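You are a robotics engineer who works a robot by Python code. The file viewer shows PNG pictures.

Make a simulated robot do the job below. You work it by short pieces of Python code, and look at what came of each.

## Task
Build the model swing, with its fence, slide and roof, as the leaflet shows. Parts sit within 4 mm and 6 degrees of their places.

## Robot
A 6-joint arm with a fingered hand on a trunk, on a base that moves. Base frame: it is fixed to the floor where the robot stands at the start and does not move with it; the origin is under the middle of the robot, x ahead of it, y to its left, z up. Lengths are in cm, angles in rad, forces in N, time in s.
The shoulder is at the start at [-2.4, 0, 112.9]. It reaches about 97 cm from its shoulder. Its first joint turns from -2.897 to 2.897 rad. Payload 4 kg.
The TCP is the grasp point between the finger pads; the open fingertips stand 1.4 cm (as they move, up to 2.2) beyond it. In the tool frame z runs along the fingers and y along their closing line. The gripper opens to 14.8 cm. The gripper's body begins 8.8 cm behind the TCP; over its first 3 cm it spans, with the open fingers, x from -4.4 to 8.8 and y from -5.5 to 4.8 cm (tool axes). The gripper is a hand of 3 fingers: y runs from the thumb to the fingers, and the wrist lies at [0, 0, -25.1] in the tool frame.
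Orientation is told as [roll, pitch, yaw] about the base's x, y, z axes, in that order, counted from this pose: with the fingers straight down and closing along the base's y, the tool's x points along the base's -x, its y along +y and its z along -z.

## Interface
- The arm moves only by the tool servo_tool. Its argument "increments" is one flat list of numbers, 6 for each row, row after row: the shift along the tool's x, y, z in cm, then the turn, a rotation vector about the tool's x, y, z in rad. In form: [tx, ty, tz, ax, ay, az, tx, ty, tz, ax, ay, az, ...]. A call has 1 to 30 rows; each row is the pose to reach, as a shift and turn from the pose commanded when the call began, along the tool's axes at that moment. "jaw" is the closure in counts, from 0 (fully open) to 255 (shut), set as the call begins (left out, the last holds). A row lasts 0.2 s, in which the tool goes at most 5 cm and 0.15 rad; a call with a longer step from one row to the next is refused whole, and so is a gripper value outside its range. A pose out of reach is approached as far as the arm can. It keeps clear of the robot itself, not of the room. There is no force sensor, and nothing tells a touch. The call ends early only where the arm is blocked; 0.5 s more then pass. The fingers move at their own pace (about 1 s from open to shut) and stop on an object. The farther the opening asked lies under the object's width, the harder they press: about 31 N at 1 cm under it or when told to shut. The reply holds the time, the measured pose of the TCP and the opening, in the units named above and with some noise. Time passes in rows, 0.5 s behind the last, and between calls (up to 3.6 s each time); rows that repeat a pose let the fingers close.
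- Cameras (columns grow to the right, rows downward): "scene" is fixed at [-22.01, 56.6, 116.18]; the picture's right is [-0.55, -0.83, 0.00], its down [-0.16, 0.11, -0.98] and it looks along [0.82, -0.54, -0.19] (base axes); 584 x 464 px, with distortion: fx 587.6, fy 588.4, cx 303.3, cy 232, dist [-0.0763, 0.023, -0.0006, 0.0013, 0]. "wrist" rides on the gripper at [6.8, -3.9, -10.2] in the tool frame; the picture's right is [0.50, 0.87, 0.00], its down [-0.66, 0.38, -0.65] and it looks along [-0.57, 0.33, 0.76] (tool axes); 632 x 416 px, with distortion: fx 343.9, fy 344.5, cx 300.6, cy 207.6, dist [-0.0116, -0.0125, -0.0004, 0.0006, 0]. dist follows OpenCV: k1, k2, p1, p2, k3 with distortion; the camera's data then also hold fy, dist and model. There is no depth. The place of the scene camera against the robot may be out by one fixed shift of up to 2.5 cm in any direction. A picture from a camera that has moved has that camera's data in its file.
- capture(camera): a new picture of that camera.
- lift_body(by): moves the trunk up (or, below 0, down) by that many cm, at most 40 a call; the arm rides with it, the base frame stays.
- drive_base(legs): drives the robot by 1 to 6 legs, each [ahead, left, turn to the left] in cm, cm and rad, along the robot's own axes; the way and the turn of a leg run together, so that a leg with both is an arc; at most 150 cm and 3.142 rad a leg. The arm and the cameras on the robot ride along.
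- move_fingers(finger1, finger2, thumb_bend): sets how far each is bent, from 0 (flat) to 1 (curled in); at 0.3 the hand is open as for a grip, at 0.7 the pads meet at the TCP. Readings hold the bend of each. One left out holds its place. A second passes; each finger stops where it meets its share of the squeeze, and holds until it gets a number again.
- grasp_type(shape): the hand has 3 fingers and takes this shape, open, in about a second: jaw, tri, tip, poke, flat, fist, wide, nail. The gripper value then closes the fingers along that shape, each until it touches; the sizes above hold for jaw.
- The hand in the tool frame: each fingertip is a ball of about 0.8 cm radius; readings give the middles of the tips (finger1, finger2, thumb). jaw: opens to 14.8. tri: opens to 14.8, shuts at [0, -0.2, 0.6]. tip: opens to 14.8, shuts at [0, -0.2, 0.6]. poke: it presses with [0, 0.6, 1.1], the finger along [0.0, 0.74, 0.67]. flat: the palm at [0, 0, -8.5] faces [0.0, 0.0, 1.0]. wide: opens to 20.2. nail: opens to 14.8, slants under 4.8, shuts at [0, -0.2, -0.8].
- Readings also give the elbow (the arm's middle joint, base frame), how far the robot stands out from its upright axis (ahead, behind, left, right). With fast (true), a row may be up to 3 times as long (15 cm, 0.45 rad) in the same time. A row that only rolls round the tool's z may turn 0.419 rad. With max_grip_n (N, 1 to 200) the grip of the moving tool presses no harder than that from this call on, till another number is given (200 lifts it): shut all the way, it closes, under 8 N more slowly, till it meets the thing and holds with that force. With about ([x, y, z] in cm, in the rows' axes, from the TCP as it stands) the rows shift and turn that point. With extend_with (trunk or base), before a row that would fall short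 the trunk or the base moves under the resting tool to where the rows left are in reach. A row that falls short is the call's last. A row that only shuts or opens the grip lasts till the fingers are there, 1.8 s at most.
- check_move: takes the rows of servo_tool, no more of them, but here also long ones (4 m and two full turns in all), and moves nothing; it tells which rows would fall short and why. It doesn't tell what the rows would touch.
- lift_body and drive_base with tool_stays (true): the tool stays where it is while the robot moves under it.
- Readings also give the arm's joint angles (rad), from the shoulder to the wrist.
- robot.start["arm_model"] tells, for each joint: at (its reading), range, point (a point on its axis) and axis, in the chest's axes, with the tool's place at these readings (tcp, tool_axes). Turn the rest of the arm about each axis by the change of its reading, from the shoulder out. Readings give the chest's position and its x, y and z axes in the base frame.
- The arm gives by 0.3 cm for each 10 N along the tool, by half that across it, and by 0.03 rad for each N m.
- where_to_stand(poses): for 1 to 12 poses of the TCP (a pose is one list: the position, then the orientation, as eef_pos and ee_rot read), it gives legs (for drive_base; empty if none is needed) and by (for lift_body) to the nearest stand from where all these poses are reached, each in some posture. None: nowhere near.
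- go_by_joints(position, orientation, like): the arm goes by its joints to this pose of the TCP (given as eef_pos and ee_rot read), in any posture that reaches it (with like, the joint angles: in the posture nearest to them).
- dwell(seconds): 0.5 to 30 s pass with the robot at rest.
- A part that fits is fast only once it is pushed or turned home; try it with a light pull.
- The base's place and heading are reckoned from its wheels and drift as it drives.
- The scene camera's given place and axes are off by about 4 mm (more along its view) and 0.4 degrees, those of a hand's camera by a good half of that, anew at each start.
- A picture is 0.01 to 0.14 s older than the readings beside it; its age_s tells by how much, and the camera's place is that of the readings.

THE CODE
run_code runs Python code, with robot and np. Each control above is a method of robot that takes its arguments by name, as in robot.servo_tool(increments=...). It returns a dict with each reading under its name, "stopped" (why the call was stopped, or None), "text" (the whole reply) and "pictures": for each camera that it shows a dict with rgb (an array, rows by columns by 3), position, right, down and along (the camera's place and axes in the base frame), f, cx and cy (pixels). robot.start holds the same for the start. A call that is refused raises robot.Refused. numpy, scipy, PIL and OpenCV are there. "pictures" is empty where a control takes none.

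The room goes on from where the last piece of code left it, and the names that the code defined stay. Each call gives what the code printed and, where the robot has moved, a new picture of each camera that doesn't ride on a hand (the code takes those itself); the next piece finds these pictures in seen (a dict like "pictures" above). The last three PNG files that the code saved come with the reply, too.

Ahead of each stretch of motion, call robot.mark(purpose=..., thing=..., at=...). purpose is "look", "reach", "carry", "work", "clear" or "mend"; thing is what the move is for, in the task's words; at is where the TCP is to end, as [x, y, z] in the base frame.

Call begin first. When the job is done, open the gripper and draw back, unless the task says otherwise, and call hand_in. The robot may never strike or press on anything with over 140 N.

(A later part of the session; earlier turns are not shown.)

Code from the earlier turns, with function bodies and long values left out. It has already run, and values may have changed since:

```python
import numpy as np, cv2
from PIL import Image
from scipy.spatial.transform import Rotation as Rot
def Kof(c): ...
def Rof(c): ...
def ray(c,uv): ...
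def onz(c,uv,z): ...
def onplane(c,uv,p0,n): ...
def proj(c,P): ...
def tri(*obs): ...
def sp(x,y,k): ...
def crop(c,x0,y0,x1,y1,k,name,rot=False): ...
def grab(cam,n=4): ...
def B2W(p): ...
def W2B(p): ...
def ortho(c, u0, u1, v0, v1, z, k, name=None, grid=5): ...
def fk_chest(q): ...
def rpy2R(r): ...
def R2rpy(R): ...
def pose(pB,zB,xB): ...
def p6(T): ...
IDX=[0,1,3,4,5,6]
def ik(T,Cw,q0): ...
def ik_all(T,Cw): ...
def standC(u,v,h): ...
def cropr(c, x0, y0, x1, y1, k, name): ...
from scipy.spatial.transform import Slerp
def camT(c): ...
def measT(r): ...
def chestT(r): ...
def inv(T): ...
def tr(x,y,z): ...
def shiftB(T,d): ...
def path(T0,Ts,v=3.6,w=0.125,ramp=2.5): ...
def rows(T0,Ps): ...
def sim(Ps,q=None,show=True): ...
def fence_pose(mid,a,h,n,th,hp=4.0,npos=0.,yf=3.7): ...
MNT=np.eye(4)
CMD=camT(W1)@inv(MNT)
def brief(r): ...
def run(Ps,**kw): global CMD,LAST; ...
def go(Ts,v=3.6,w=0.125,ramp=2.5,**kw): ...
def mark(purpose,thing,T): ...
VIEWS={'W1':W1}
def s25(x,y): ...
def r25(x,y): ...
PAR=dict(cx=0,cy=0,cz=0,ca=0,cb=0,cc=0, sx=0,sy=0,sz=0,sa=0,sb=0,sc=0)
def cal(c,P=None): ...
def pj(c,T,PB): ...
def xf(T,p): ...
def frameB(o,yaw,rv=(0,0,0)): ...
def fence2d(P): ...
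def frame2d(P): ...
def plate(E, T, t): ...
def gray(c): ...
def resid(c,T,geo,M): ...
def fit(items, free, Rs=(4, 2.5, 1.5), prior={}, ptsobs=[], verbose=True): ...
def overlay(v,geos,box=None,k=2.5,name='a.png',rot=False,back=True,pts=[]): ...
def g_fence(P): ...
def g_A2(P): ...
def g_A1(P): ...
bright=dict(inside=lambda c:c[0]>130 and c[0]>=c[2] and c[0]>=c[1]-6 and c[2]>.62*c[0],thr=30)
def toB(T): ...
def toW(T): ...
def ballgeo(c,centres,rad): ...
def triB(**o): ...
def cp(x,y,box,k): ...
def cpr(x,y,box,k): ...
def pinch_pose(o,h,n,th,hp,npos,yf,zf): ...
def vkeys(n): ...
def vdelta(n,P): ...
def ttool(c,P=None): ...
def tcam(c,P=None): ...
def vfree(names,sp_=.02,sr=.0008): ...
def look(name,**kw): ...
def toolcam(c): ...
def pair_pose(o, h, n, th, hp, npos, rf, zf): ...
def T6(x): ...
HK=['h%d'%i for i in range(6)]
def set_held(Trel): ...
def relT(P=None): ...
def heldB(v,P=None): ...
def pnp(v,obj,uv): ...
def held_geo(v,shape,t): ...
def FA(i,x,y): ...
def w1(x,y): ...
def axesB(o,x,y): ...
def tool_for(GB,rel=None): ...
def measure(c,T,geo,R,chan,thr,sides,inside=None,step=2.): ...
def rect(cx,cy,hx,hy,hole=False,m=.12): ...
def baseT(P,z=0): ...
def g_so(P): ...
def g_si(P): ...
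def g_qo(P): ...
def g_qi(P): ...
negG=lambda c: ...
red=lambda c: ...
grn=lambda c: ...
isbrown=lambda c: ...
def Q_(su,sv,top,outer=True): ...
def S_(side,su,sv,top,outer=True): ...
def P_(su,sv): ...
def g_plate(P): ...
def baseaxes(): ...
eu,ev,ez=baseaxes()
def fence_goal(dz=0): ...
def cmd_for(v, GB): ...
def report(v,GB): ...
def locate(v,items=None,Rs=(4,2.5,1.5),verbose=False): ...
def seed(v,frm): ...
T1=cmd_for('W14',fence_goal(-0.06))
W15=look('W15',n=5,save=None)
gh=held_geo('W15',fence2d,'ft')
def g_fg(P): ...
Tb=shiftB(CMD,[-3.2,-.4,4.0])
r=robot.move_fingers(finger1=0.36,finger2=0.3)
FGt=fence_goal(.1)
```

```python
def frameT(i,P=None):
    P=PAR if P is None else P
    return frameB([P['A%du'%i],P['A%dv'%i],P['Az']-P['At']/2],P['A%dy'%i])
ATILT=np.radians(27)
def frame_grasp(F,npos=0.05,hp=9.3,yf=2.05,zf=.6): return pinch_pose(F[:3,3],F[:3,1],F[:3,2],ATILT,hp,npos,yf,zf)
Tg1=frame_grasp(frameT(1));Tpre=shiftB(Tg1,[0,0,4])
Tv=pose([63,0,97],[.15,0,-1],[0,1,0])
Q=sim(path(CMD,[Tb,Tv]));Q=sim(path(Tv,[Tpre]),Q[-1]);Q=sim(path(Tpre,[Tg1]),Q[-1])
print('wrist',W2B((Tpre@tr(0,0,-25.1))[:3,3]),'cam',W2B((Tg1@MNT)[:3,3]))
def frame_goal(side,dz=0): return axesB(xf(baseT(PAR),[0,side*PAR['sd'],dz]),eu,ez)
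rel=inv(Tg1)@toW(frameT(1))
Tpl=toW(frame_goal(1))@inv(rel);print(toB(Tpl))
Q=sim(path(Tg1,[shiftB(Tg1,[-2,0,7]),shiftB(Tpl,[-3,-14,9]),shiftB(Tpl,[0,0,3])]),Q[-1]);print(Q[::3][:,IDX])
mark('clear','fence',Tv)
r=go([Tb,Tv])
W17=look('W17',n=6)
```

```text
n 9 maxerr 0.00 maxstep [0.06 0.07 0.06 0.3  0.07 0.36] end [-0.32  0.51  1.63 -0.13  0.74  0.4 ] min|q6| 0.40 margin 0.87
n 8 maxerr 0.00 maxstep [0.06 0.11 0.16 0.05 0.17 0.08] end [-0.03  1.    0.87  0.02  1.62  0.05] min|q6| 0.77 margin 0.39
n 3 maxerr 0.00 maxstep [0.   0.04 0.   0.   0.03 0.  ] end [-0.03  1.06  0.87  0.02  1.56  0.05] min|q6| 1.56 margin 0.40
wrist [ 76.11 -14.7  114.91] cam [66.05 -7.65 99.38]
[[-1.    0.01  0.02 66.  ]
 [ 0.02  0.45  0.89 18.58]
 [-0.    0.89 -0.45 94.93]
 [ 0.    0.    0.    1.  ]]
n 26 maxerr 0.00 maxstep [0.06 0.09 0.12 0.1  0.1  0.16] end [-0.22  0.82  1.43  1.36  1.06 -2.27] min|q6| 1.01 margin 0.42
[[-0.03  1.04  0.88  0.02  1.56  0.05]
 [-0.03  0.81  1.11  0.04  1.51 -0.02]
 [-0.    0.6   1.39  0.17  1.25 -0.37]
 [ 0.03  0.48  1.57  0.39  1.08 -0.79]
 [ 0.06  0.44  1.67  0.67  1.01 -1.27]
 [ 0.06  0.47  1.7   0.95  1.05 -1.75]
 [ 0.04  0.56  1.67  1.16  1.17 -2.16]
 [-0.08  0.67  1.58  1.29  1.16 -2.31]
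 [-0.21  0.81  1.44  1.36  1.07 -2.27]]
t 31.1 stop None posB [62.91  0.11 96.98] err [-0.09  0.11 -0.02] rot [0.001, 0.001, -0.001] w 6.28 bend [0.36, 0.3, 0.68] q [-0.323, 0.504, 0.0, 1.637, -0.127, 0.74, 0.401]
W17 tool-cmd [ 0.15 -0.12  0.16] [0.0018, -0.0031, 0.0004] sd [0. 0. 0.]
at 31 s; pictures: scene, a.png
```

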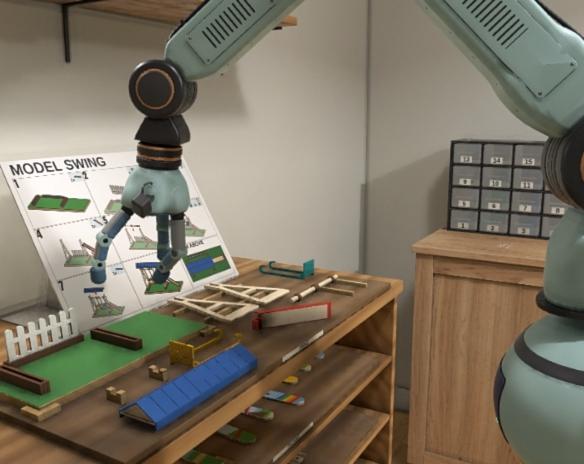

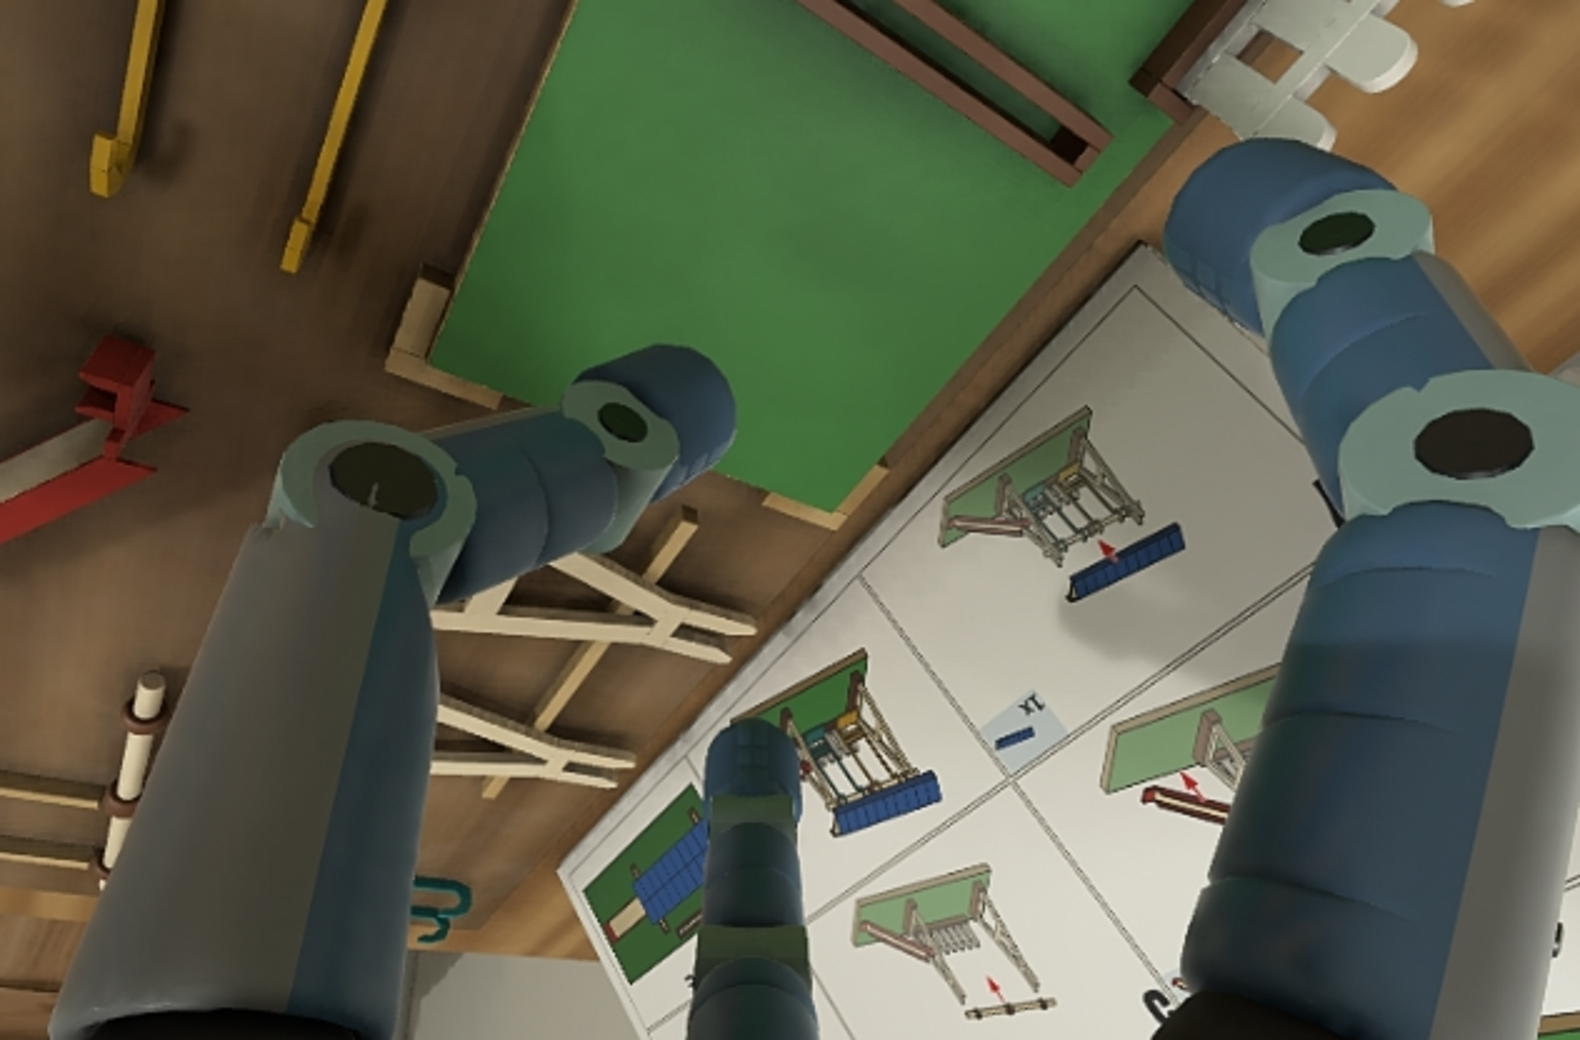

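```python
Tpre=shiftB(Tg1,[0,0,3])
mark('reach','A-frame',Tpre)
r=go([shiftB(Tpre,[0,4,3]),Tpre],jaw=141,max_grip_n=16);print(r['fingertips'])
W18=look('W18',n=6,save=None)
seed('W18','W3');locate('W18',[('W18',g_A1,bright),('W18',g_A2,bright)],verbose=True)
tips=xf(toB(ttool(W18)),r['fingertips']);print(xf(inv(frameT(1)),tips))
overlay('W18',[g_A1,g_A2,ballgeo(W18,tips,.8)],None,2.5,'a.png',back=False)
# leaflet, rectified
LO_=np.array([75.43,3.55,85.58]);LX=np.array([-0.025,-1,0]);LX/=np.linalg.norm(LX);LY=np.array([14.1,-.35,25.5]);LY/=np.linalg.norm(LY)
def leaf(v,x0,x1,y0,y1,k):
    xs=np.arange(x0,x1,1/k);ys=np.arange(y1,y0,-1/k);X,Y=np.meshgrid(xs,ys)
    P=LO_+X.reshape(-1,1)*LX+Y.reshape(-1,1)*LY;c=VIEWS[v];uv=pj(c,tcam(c),P).reshape(X.shape+(2,)).astype(np.float32)
    return cv2.remap(c['rgb'],uv[...,0],uv[...,1],cv2.INTER_CUBIC)
Image.fromarray(leaf('W17',2,28,0,11,60)).save('b.png')
```

```text
t 33.2 stop None posB [ 64.5  -14.42  91.48] err [-0.22 -0.05 -0.07] rot [0.001, -0.001, -0.002] w 6.65 bend [0.52, 0.52, 0.52] q [-0.031, 1.004, 0.0, 0.885, 0.019, 1.595, 0.049]
[[3.48, 2.19, 0.6], [-3.52, 2.06, 0.6], [-0.02, -4.13, 0.64]]
W18 tool-cmd [ 0.01 -0.08  0.19] [0.0009, -0.0026, -0.0011] sd [0. 0. 0.]
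W18 g_A1 266 med 0.13 mean 0.05
W18 g_A2 169 med 0.09 mean -0.01
{'VW18_0': (-0.0759, 0.008), 'VW18_1': (0.08, 0.016), 'VW18_2': (-0.0639, 0.011), 'VW18_3': (-0.0043, 0.001), 'VW18_4': (-0.0007, 0.001), 'VW18_5': (-0.0002, 0.0)}
W18 delta [-0.0759, 0.08, -0.0639, -0.0043, -0.0007, -0.0002] [266, 169]
[[-3.41  9.4   2.85]
 [ 3.59  9.3   2.92]
 [ 0.1   3.75  5.67]]
at 33 s; pictures: scene, a.png, b.png
```

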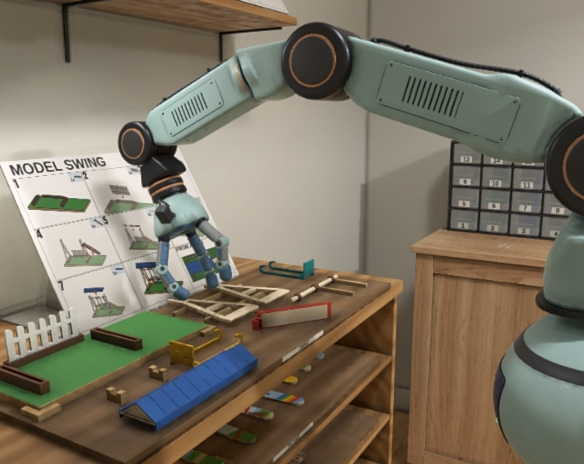

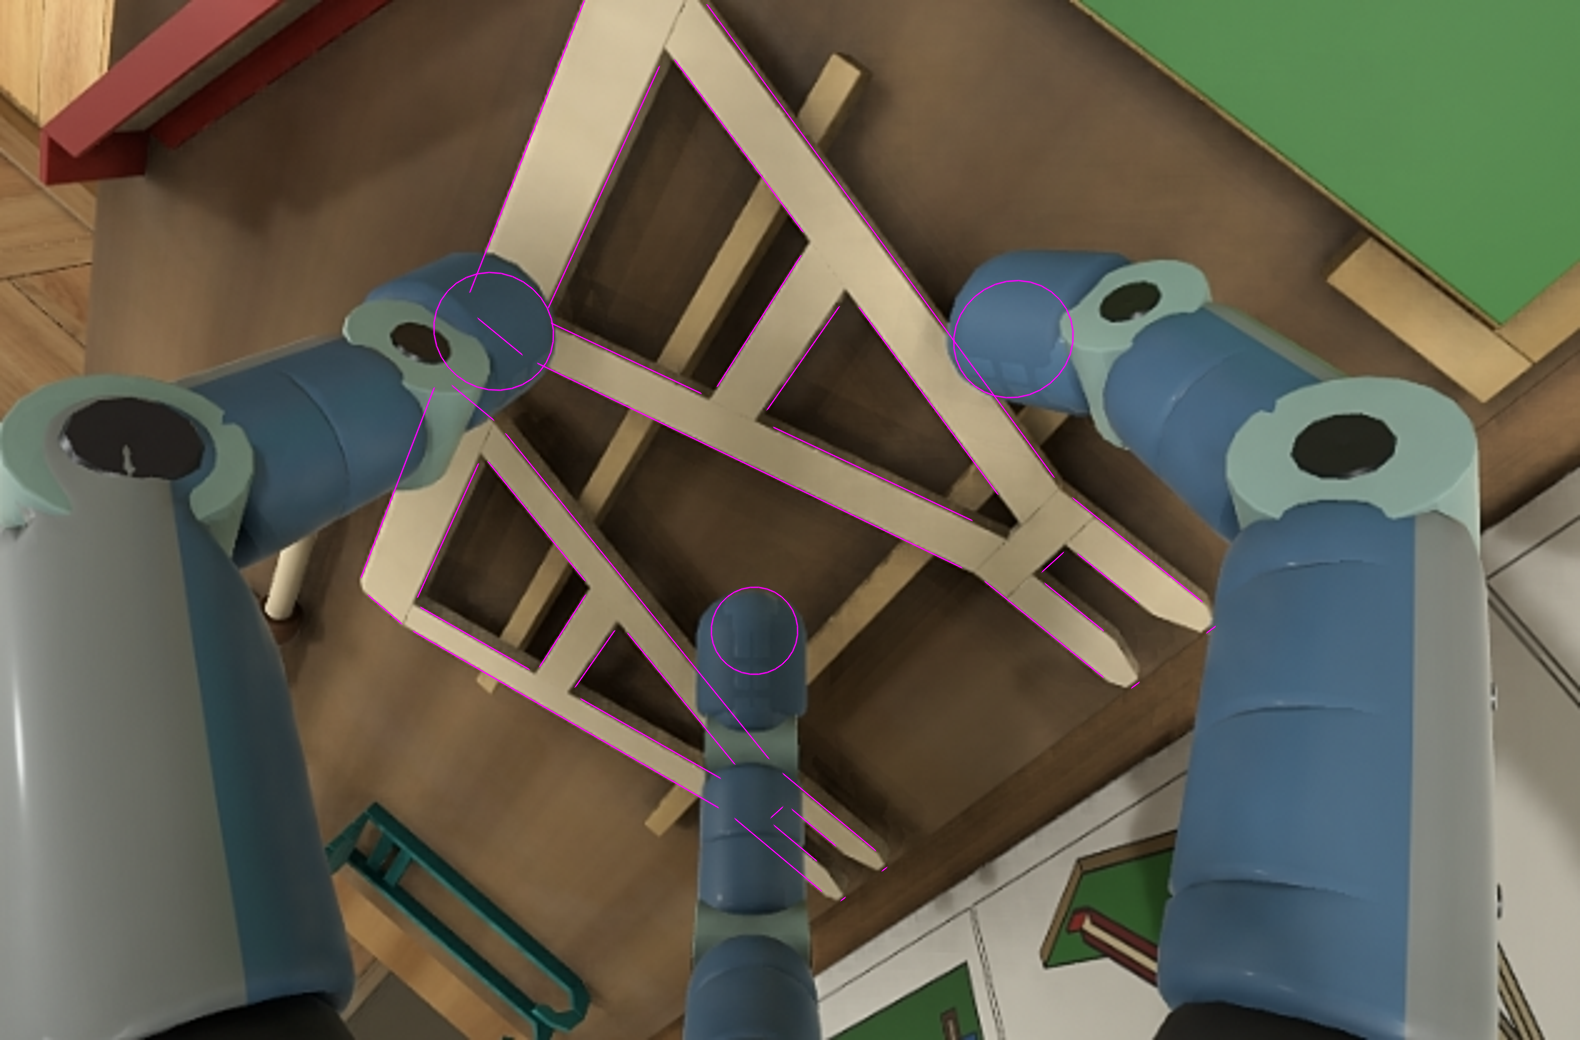

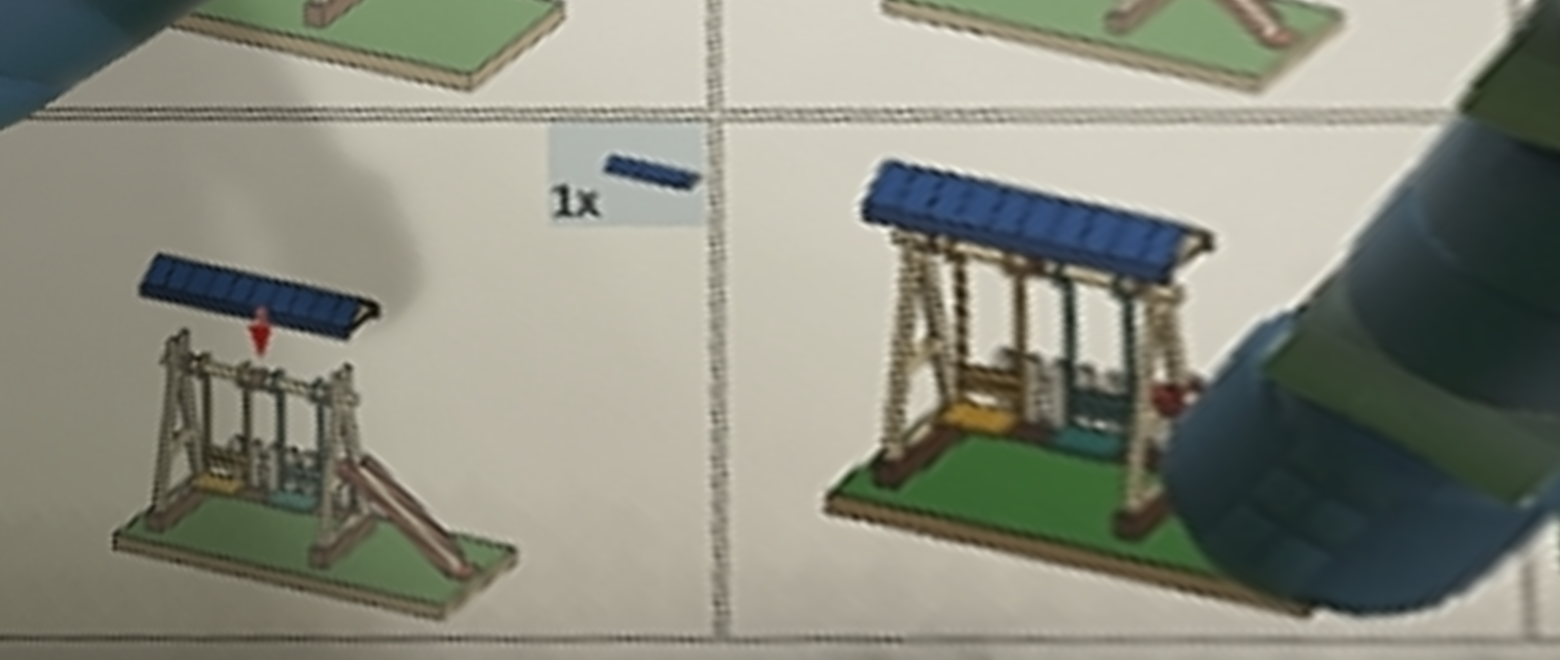

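```python
def down_to(v,F,target,idx=(0,1)):
    c=VIEWS[v];tp=xf(inv(F),xf(toB(ttool(c)),c['r']['fingertips']))[list(idx)].mean(0)
    return shiftB(c['cmd'],F[:3,:3]@(np.array(target)-tp))
T1=down_to('W18',frameT(1),[0,9.3,.06])
mark('reach','A-frame',T1)
r=go(T1,v=1.2,ramp=1.5)
r=robot.move_fingers(finger1=0.7,finger2=0.7);LAST=r;brief(r);print(r['fingertips'])
W19=look('W19',n=4,save=None)
seed('W19','W18');locate('W19',[('W19',g_A2,bright)])
set_held(inv(ttool(W19))@toW(frameT(1)))
gh=held_geo('W19',frame2d,'At');fit([('W19',gh,bright)],HK,Rs=(6,4,2.5,1.5))
print('tips',xf(inv(relT()),r['fingertips']))
overlay('W19',[gh,g_A2],None,2.5,'a.png',back=False)
```

```text
t 34.3 stop None posB [ 64.36 -14.31  88.58] err [-0.3  -0.03 -0.14] rot [0.002, -0.003, -0.0] w 6.65 bend [0.52, 0.52, 0.52] q [-0.033, 1.042, 0.0, 0.892, 0.019, 1.552, 0.051]
t 35.6 stop None posB [ 64.49 -14.28  88.88] err [-0.18  0.01  0.16] rot [-0.001, -0.001, -0.002] w 4.7 bend [0.56, 0.56, 0.52] q [-0.033, 1.038, 0.0, 0.892, 0.021, 1.55, 0.049]
[[2.78, 1.48, 1.05], [-2.85, 1.5, 1.09], [-0.02, -4.13, 0.64]]
W19 tool-cmd [ 0.07 -0.14 -0.04] [-0.0036, -0.0011, -0.0005] sd [0. 0. 0.]
W19 delta [-0.0444, 0.0782, -0.0386, -0.0026, -0.0019, -0.0007] [175]
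W19 g 270 med 0.11 mean 0.02
{'h0': (-0.0435, 0.007), 'h1': (-0.242, 0.005), 'h2': (0.0369, 0.01), 'h3': (0.0013, 0.002), 'h4': (0.0053, 0.002), 'h5': (-0.0057, 0.001)}
tips [[-2.88  8.77  0.1 ]
 [ 2.75  8.82  0.1 ]
 [-0.06  3.97  3.01]]
at 36 s; pictures: scene, a.png
```

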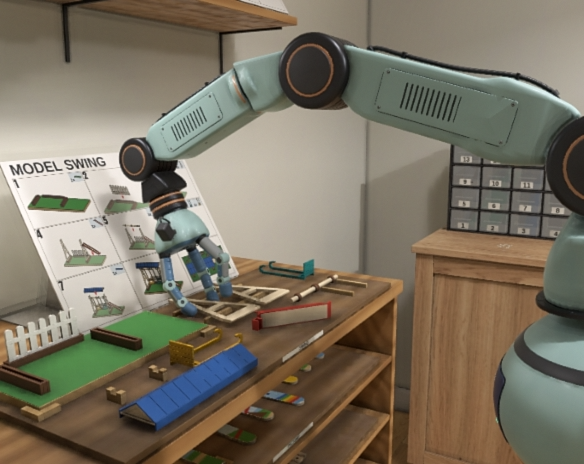

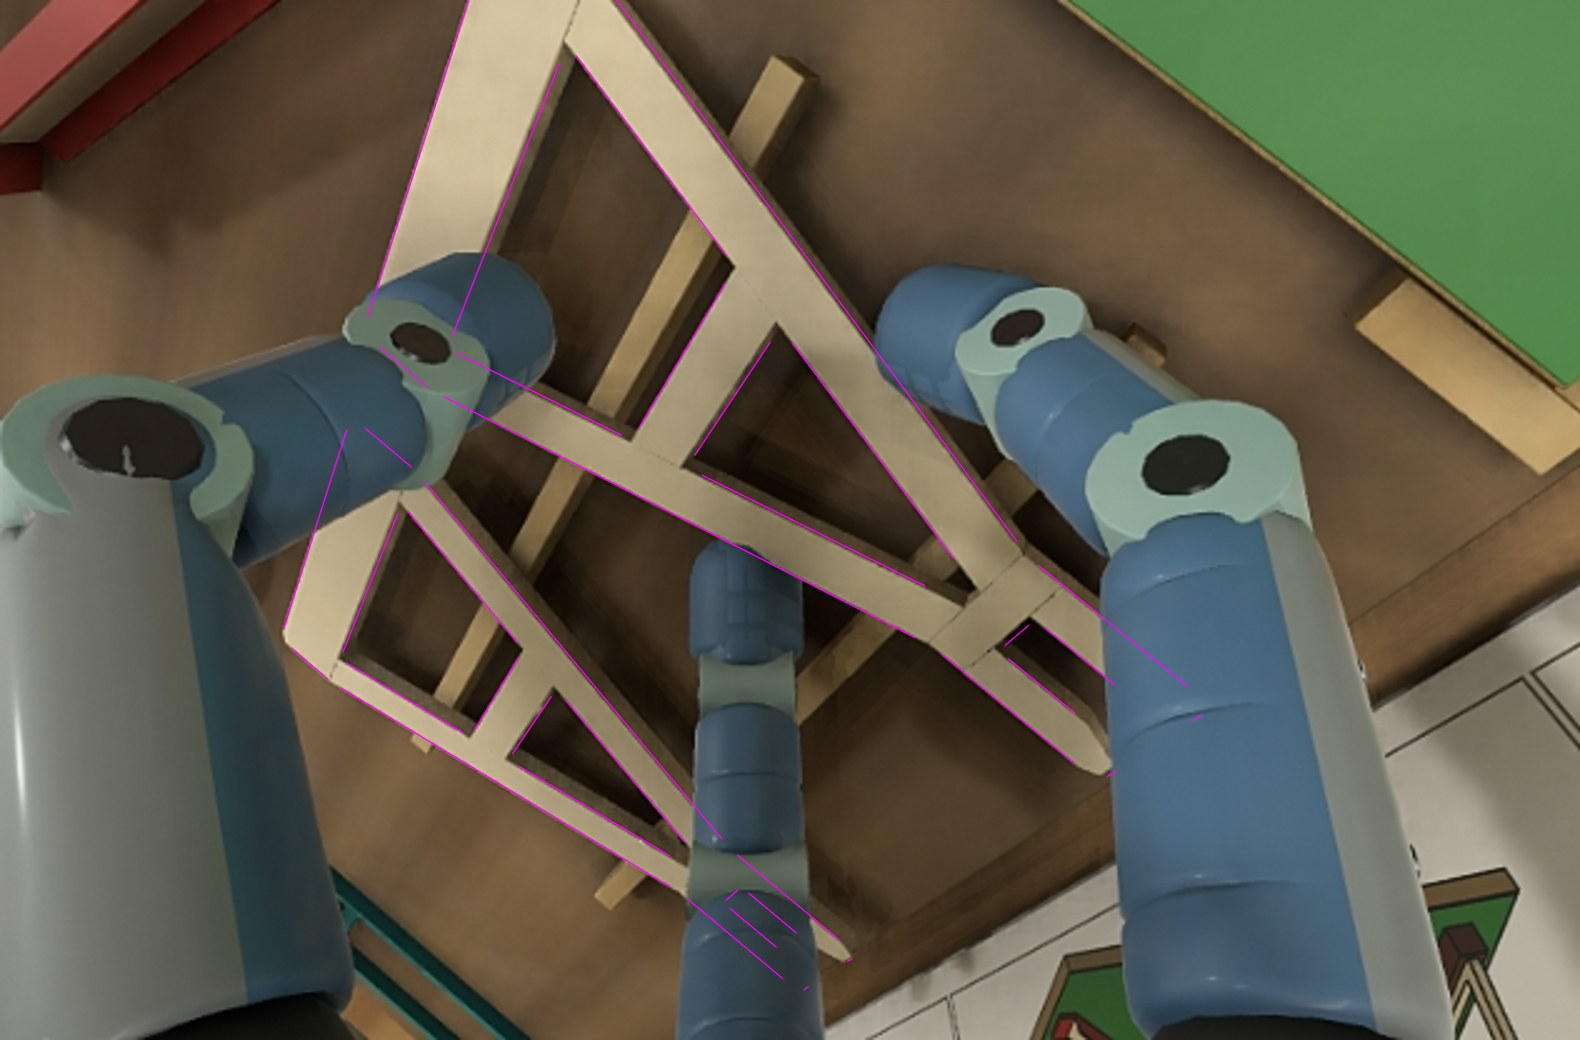

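```python
from scipy.spatial import cKDTree
def boxpts(T,lo,hi,s=.4):
    g=[np.linspace(a,b,max(2,int(np.ceil((b-a)/s))+1)) for a,b in zip(lo,hi)]
    X=np.stack(np.meshgrid(*g,indexing='ij'),-1).reshape(-1,3)
    m=np.any((X<=np.array(lo)+1e-9)|(X>=np.array(hi)-1e-9),1);return xf(T,X[m])
def edgepts(geo,s=.3):
    p0,p1,m,tv=geo;o=[]
    for a,b in zip(p0,p1):
        t=np.linspace(0,1,max(2,int(np.linalg.norm(b-a)/s)+1));q=a+np.outer(t,b-a);o+=[q,q+tv]
    return np.vstack(o)
I4=np.eye(4)
FRAMEPTS=edgepts(plate(frame2d(PAR),I4,.5));FENCEPTS=edgepts(plate(fence2d(PAR),I4,.4))
B_=baseT(PAR)
LT=axesB(LO_,LX,LY)
OBS=dict(board=boxpts(I4,[43,-46,85.9],[73,28,85.97],.7),plate=boxpts(B_,[-6.5,-20,-.1],[6.5,10,0]),
 sockL=boxpts(B_,[-4.45,6.87,0],[4.45,8.17,1.4]),sockR=boxpts(B_,[-4.45,-8.17,0],[4.45,-6.87,1.4]),sockF=boxpts(B_,[4.7,-5.95,0],[5.9,5.95,1.]),
 fence=xf(fence_goal(.1),FENCEPTS),A2=xf(frameT(2),FRAMEPTS),leaflet=boxpts(LT,[0,0,-.3],[42.5,29.5,0],.7),shelf=boxpts(I4,[67,-55,134],[70,40,138],1.),
 slide=boxpts(frameB([53,-9,86],np.arctan2(-12,-8)),[-1,-1.2,0],[15.5,1.2,3.3]),yellow=boxpts(I4,[50,-6,86],[56,7,89.3]),roof=boxpts(I4,[44.5,-2,86],[50.5,19,89]),teal=boxpts(I4,[59,-43.3,86],[71,-39,89.3]),beam=boxpts(I4,[53,-42,86],[54.6,-23.5,87.4]))
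def handsph(tips):
    S=[]
    for t,ang in zip(np.array(tips),(30,150,270)):
        e=np.array([np.cos(np.radians(ang)),np.sin(np.radians(ang)),0]);rr=t@e;Z=np.array([0,0,1.])
        xs=[-1.33,.97,4.2,8.2]
        D=e*np.interp(rr,xs,[.93,2.38,5.1,7.77])+Z*np.interp(rr,xs,[-1.64,-1.67,-1.25,-1.65]);P_=e*np.interp(rr,xs,[3.28,4.77,6.,6.52])+Z*np.interp(rr,xs,[-4,-4.1,-4.5,-4.8]);Bs=e*3.6+Z*-9
        for a,b,r0,r1,k in((t,D,.9,1.1,3),(D,P_,1.1,1.25,4),(P_,Bs,1.25,1.2,5)):
            for s_ in np.arange(k)/k: S.append(np.r_[a+(b-a)*s_,r0+(r1-r0)*s_])
    for z,rr in((-10,3.3),(-12,3.2),(-14,2.6)):
        for a in np.arange(0,360,30): S.append([rr*np.cos(np.radians(a)),rr*np.sin(np.radians(a)),z,1.6])
    S+=[[0,0,-16,3.5],[0,0,-18.5,3.5],[0,0,-21,4.6],[0,0,-25.1,6.],[7.7,-4.45,-11.2,2.3],[5.5,-3.2,-11,1.]]
    return np.array(S,float)
def clear(Ps,tips=None,held=None,rel=None,skip=(),skiph=(),top=4):
    S=handsph(LAST['fingertips'] if tips is None else tips);res={}
    for nm,pts in OBS.items():
        kd=cKDTree(pts)
        for i,T in enumerate(Ps):
            TB=toB(T)
            if nm not in skip:
                d=kd.query(xf(TB,S[:,:3]))[0]-S[:,3];j=d.argmin()
                if d[j]<res.get('hand-'+nm,(9e9,))[0]:res['hand-'+nm]=(round(float(d[j]),2),i,np.round(S[j,:3],1).tolist())
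            if held is not None and nm not in skiph:
                d=kd.query(xf(TB@(relT() if rel is None else rel),held))[0].min()
                if d<res.get('part-'+nm,(9e9,))[0]:res['part-'+nm]=(round(float(d),2),i)
    for k,v_ in sorted(res.items(),key=lambda kv:kv[1][0])[:top]:print('  ',k,v_)
def Tplace(GB): return toW(GB)@inv(relT())
Th=Tplace(frame_goal(1,4.0))
def blend(Ta,Tb,s,d=(0,0,0)):
    T=np.eye(4);T[:3,:3]=Slerp([0,1],Rot.from_matrix([Ta[:3,:3],Tb[:3,:3]]))(s).as_matrix();T[:3,3]=Ta[:3,3]*(1-s)+Tb[:3,3]*s;return shiftB(T,d)
V=[shiftB(CMD,[-.3,0,3]),blend(CMD,Th,.45,[-3,-3,5]),blend(CMD,Th,.92,[-1.5,-1,2.5]),Th]
Ps=path(CMD,V,v=3.4,w=.115);Q=sim(Ps);clear(Ps[3:],held=FRAMEPTS,top=7)
clear([Tplace(frame_goal(1,0))],top=4)
```

```text
n 22 maxerr 0.00 maxstep [0.02 0.09 0.12 0.11 0.09 0.16] end [-0.22  0.79  1.45  1.37  1.06 -2.27] min|q6| 0.86 margin 0.42
   part-fence (1.83, 17)
   part-sockL (2.6, 18)
   part-sockR (2.88, 11)
   part-slide (2.9, 0)
   part-yellow (2.91, 6)
   part-sockF (3.45, 18)
   part-plate (3.74, 7)
   hand-sockL (2.59, 0, [-0.0, -4.1, 0.6])
   hand-plate (2.91, 0, [-0.0, -5.0, -1.3])
   hand-fence (3.99, 0, [-0.0, -6.0, -4.5])
   hand-board (4.13, 0, [-0.0, -5.0, -1.3])
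at 36 s; pictures: none, as the robot has not moved
```

```python
mark('carry','A-frame',Th)
r=go(shiftB(CMD,[-.4,0,3.5]),v=2,ramp=1.5);print(r['fingertips'])
W20=look('W20',n=3,save=None);old=relT()
gh=held_geo('W20',frame2d,'At');fit([('W20',gh,bright)],HK,Rs=(6,4,2.5,1.5))
D=inv(old)@relT();print(D[:3,3],np.degrees(Rot.from_matrix(D[:3,:3]).as_rotvec()));print('tips',xf(inv(relT()),r['fingertips']))
overlay('W20',[gh],None,2,'a.png',back=False)
```

```text
t 36.8 stop None posB [ 63.82 -14.34  92.28] err [-0.45 -0.05  0.06] rot [-0.0, -0.002, -0.001] w 4.55 bend [0.58, 0.58, 0.52] q [-0.033, 0.967, 0.0, 0.939, 0.019, 1.578, 0.051]
[[2.3, 1.54, 1.2], [-2.28, 1.38, 1.14], [-0.02, -4.13, 0.64]]
W20 tool-cmd [ 0.04 -0.17  0.2 ] [-0.0003, -0.0017, -0.0026] sd [0. 0. 0.]
W20 g 33 med 0.60 mean 0.03
{'h0': (0.6912, 0.081), 'h1': (3.2549, 0.022), 'h2': (-0.1222, 0.086), 'h3': (0.662, 0.005), 'h4': (-0.0229, 0.013), 'h5': (0.331, 0.005)}
[ 0.72  3.5  -0.16] [37.81 -1.48 19.38]
tips [[-1.35  4.93 -3.36]
 [ 2.98  3.52 -2.8 ]
 [-0.18  2.48  2.17]]
at 37 s; pictures: scene, a.png
```

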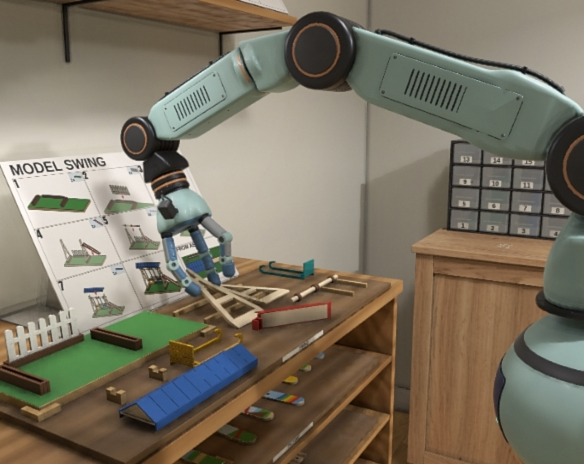

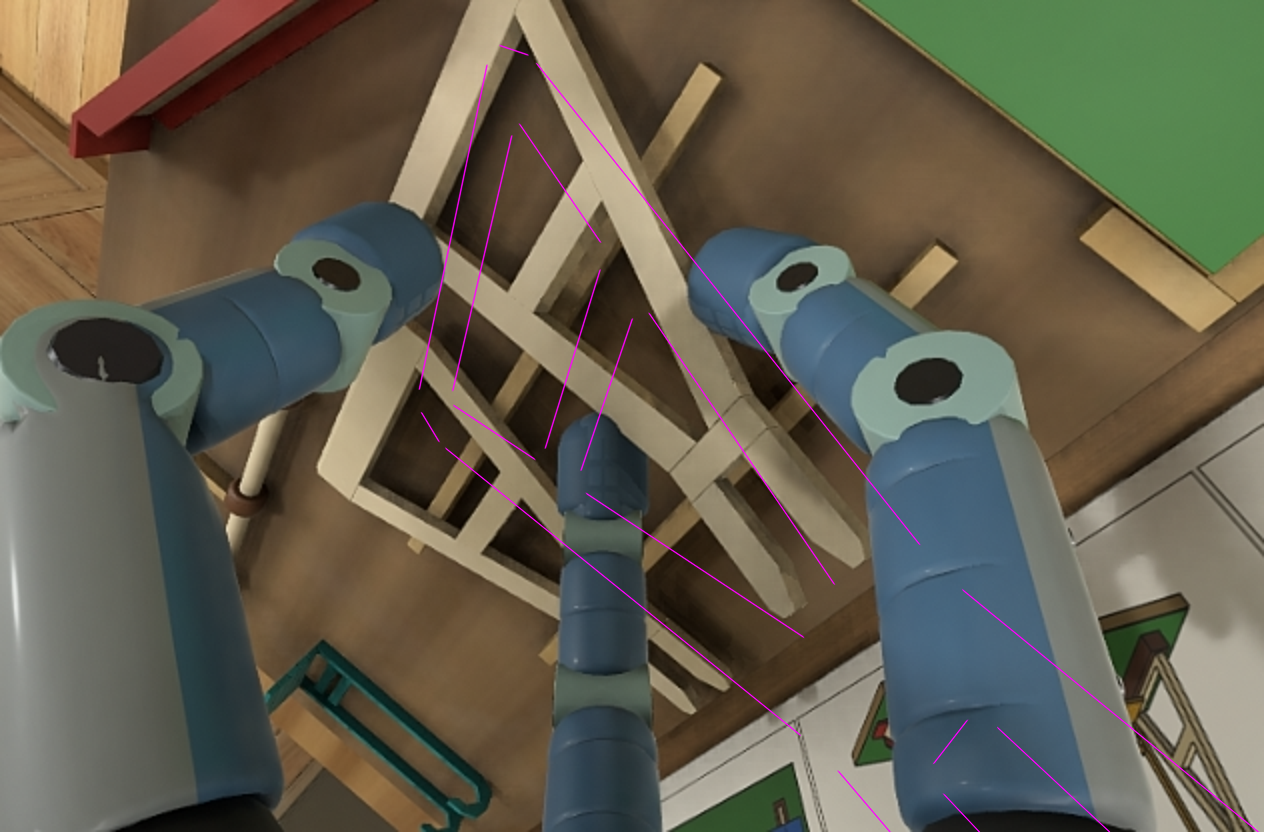

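```python
S20=grab('scene',4);S20['name']='S20';VIEWS['S20']=S20
s2=lambda x,y:sp(x,y,2)
xo=lambda y:4-2.8*(y-1.8)/10.2;xi=lambda y:xo(y)-1.055
# frame x: negative is the camera's (left) side
obj=[(-xi(1.8),1.8,.25),(-xi(5.7),5.7,.25),(xi(5.7),5.7,.25),(xi(6.8),6.8,.25),(1.2,12,.25),(-1.2,12,.25),(.43,12.8,.25),(1.0,15.6,.25),(-1.0,15.6,.25)]
uv=[s2(521,38),s2(584,160),s2(510,288),s2(533,313),s2(670,470),s2(738,398),s2(715,479),s2(787,617),s2(853,567)]
set_held(pnp('W20',obj,uv))
b2_=dict(bright);b2_['inside']=lambda c:c[0]>100 and c[0]>=c[2] and c[0]>=c[1]-6 and c[2]>.62*c[0];b2_['thr']=20
fit([('W20',gh,b2_)],HK,Rs=(4,2.5,1.5))
print(heldB('W20'));print('tips',xf(inv(relT()),r['fingertips']))
overlay('W20',[gh],None,2.5,'a.png',back=False);overlay('S20',[gh],(140,220,300,340),8,'b.png',back=False)
```

```text
W20 g 270 med 0.10 mean 0.02
{'h0': (-0.299, 0.01), 'h1': (0.1358, 0.015), 'h2': (0.4535, 0.013), 'h3': (-0.0323, 0.001), 'h4': (0.0208, 0.002), 'h5': (-0.0178, 0.001)}
[[ -0.04   0.91  -0.41  55.43]
 [ -1.    -0.04   0.01 -13.97]
 [ -0.     0.41   0.91  86.05]
 [  0.     0.     0.     1.  ]]
tips [[-2.39 10.34  0.07]
 [ 2.19 10.35  0.22]
 [-0.01  7.25  4.83]]
at 37 s; pictures: a.png, b.png
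```

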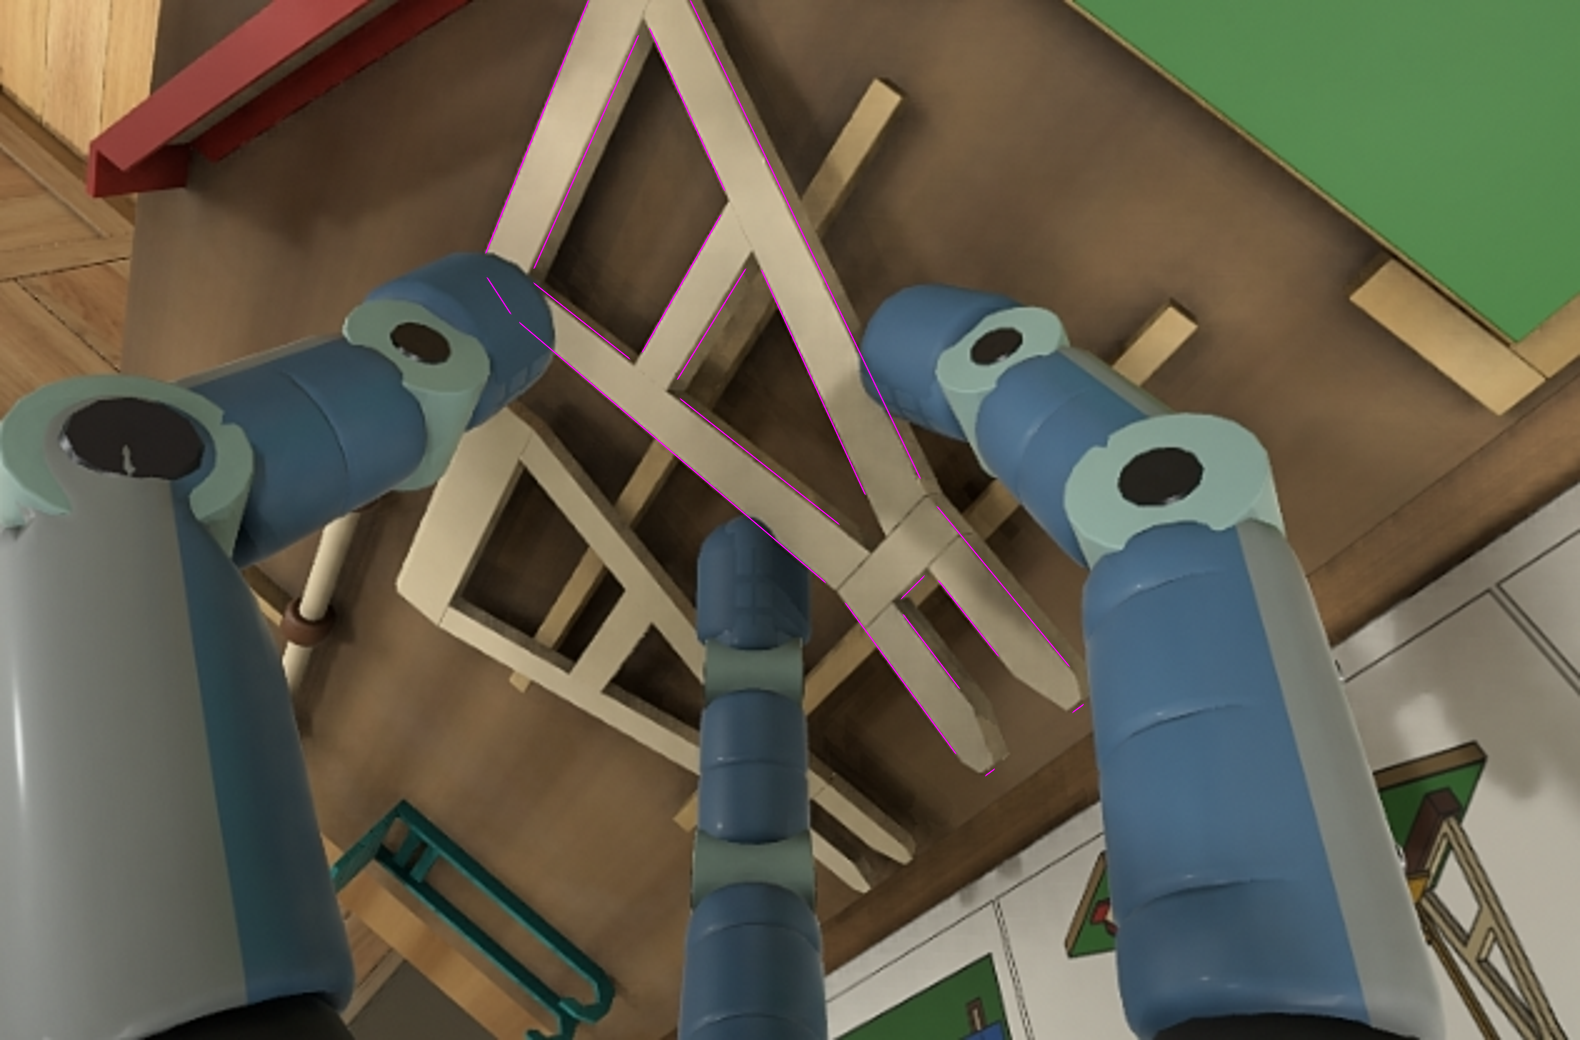

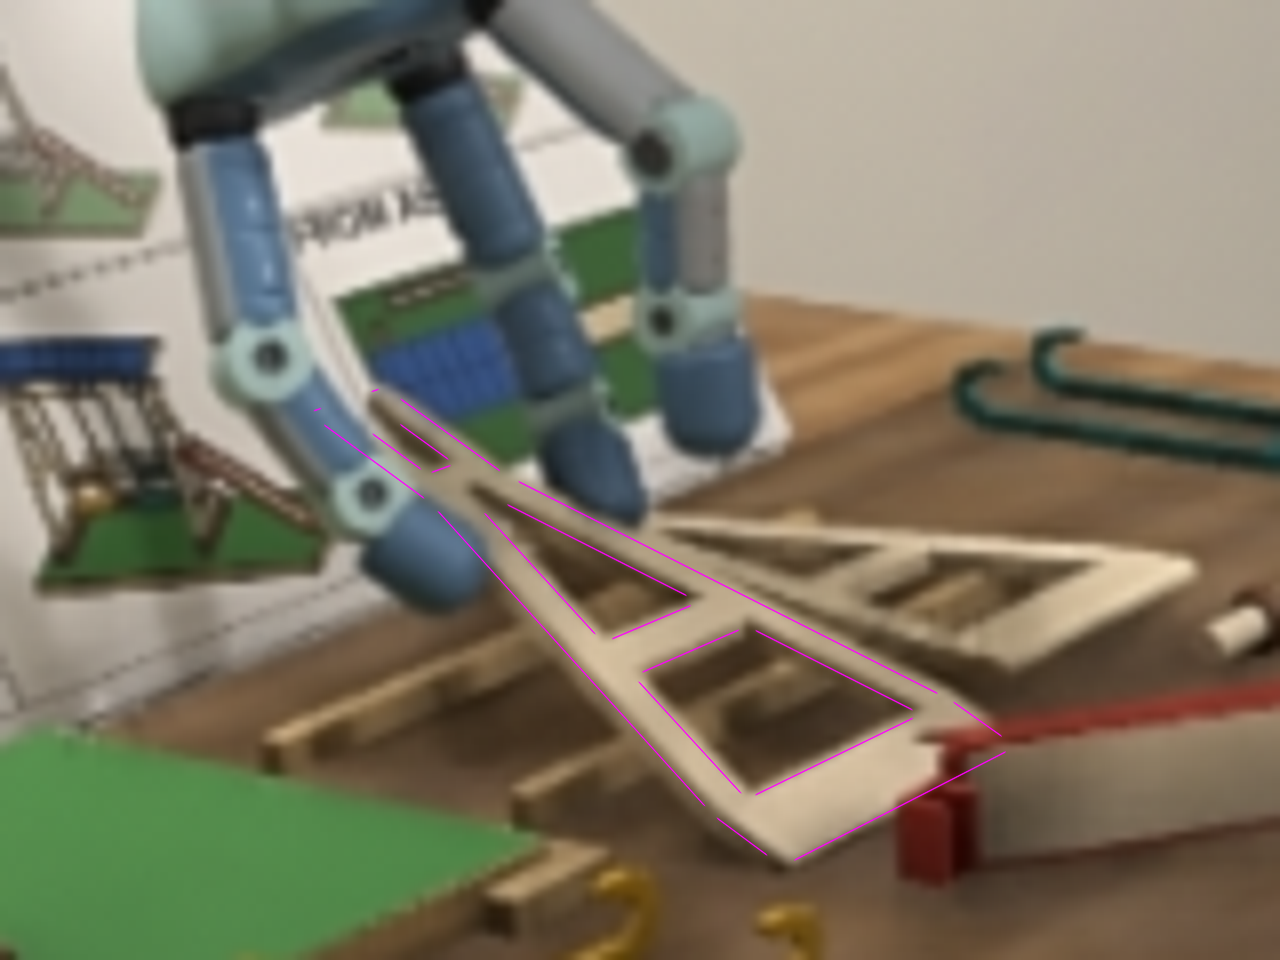

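```python
def pinchT(p,tilt,yaw=0.,tip=(0,1.3,1.17)):
    # pinch line along v (yaw 0); tilt>0 leans the hand toward +u
    Rz=Rot.from_euler('z',yaw).as_matrix();hh=Rz@np.array([1.,0,0])
    z=-(np.cos(tilt)*ez+np.sin(tilt)*hh);x=np.cross(ez,hh);y=np.cross(z,x)
    return pose(np.array(p)-tip[0]*x-tip[1]*y-tip[2]*z,z,x)
p0=xf(toB(CMD),[0,1.3,1.17]);print(p0)
ya=-.03;v0=p0[1]
V=[pinchT([64.4,v0,94.3],np.radians(18),ya),pinchT([62.0,v0+.1,97.0],np.radians(5),ya),pinchT([58.8,v0+.2,98.7],np.radians(-6),ya),pinchT([58.0,v0+.2,101],np.radians(-10),ya)]
Ps=path(CMD,V,v=2.0,w=.09,ramp=2);Q=sim(Ps);clear(Ps)
mark('carry','A-frame',V[-1])
r=run(Ps);print(r['fingertips'])
W21=look('W21',n=3)
S21=grab('scene',3);S21['name']='S21';VIEWS['S21']=S21;crop(S21,160,170,340,340,6,'b.png')
```

```text
[ 64.9  -14.3   90.59]
n 10 maxerr 0.00 maxstep [0.01 0.11 0.15 0.01 0.14 0.02] end [-0.07  0.22  1.95 -0.04  0.67  0.12] min|q6| 0.67 margin 0.44
   hand-board (4.09, 0, [2.3, 1.5, 1.2])
   hand-plate (5.04, 0, [2.3, 1.5, 1.2])
   hand-shelf (5.49, 4, [0.0, 0.0, -25.1])
   hand-A2 (5.59, 0, [-2.3, 1.4, 1.1])
t 39.4 stop None posB [ 56.14 -14.19 101.93] err [-0.38 -0.13  0.  ] rot [-0.005, -0.002, -0.001] w 4.24 bend [0.61, 0.6, 0.52] q [-0.065, 0.209, 0.0, 1.967, -0.04, 0.66, 0.113]
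[[1.72, 1.29, 1.11], [-1.78, 1.29, 1.14], [-0.02, -4.13, 0.64]]
W21 tool-cmd [-0.03 -0.15 -0.02] [-0.0054, -0.0011, -0.0032] sd [0. 0. 0.]
at 39 s; pictures: scene, a.png, b.png
```

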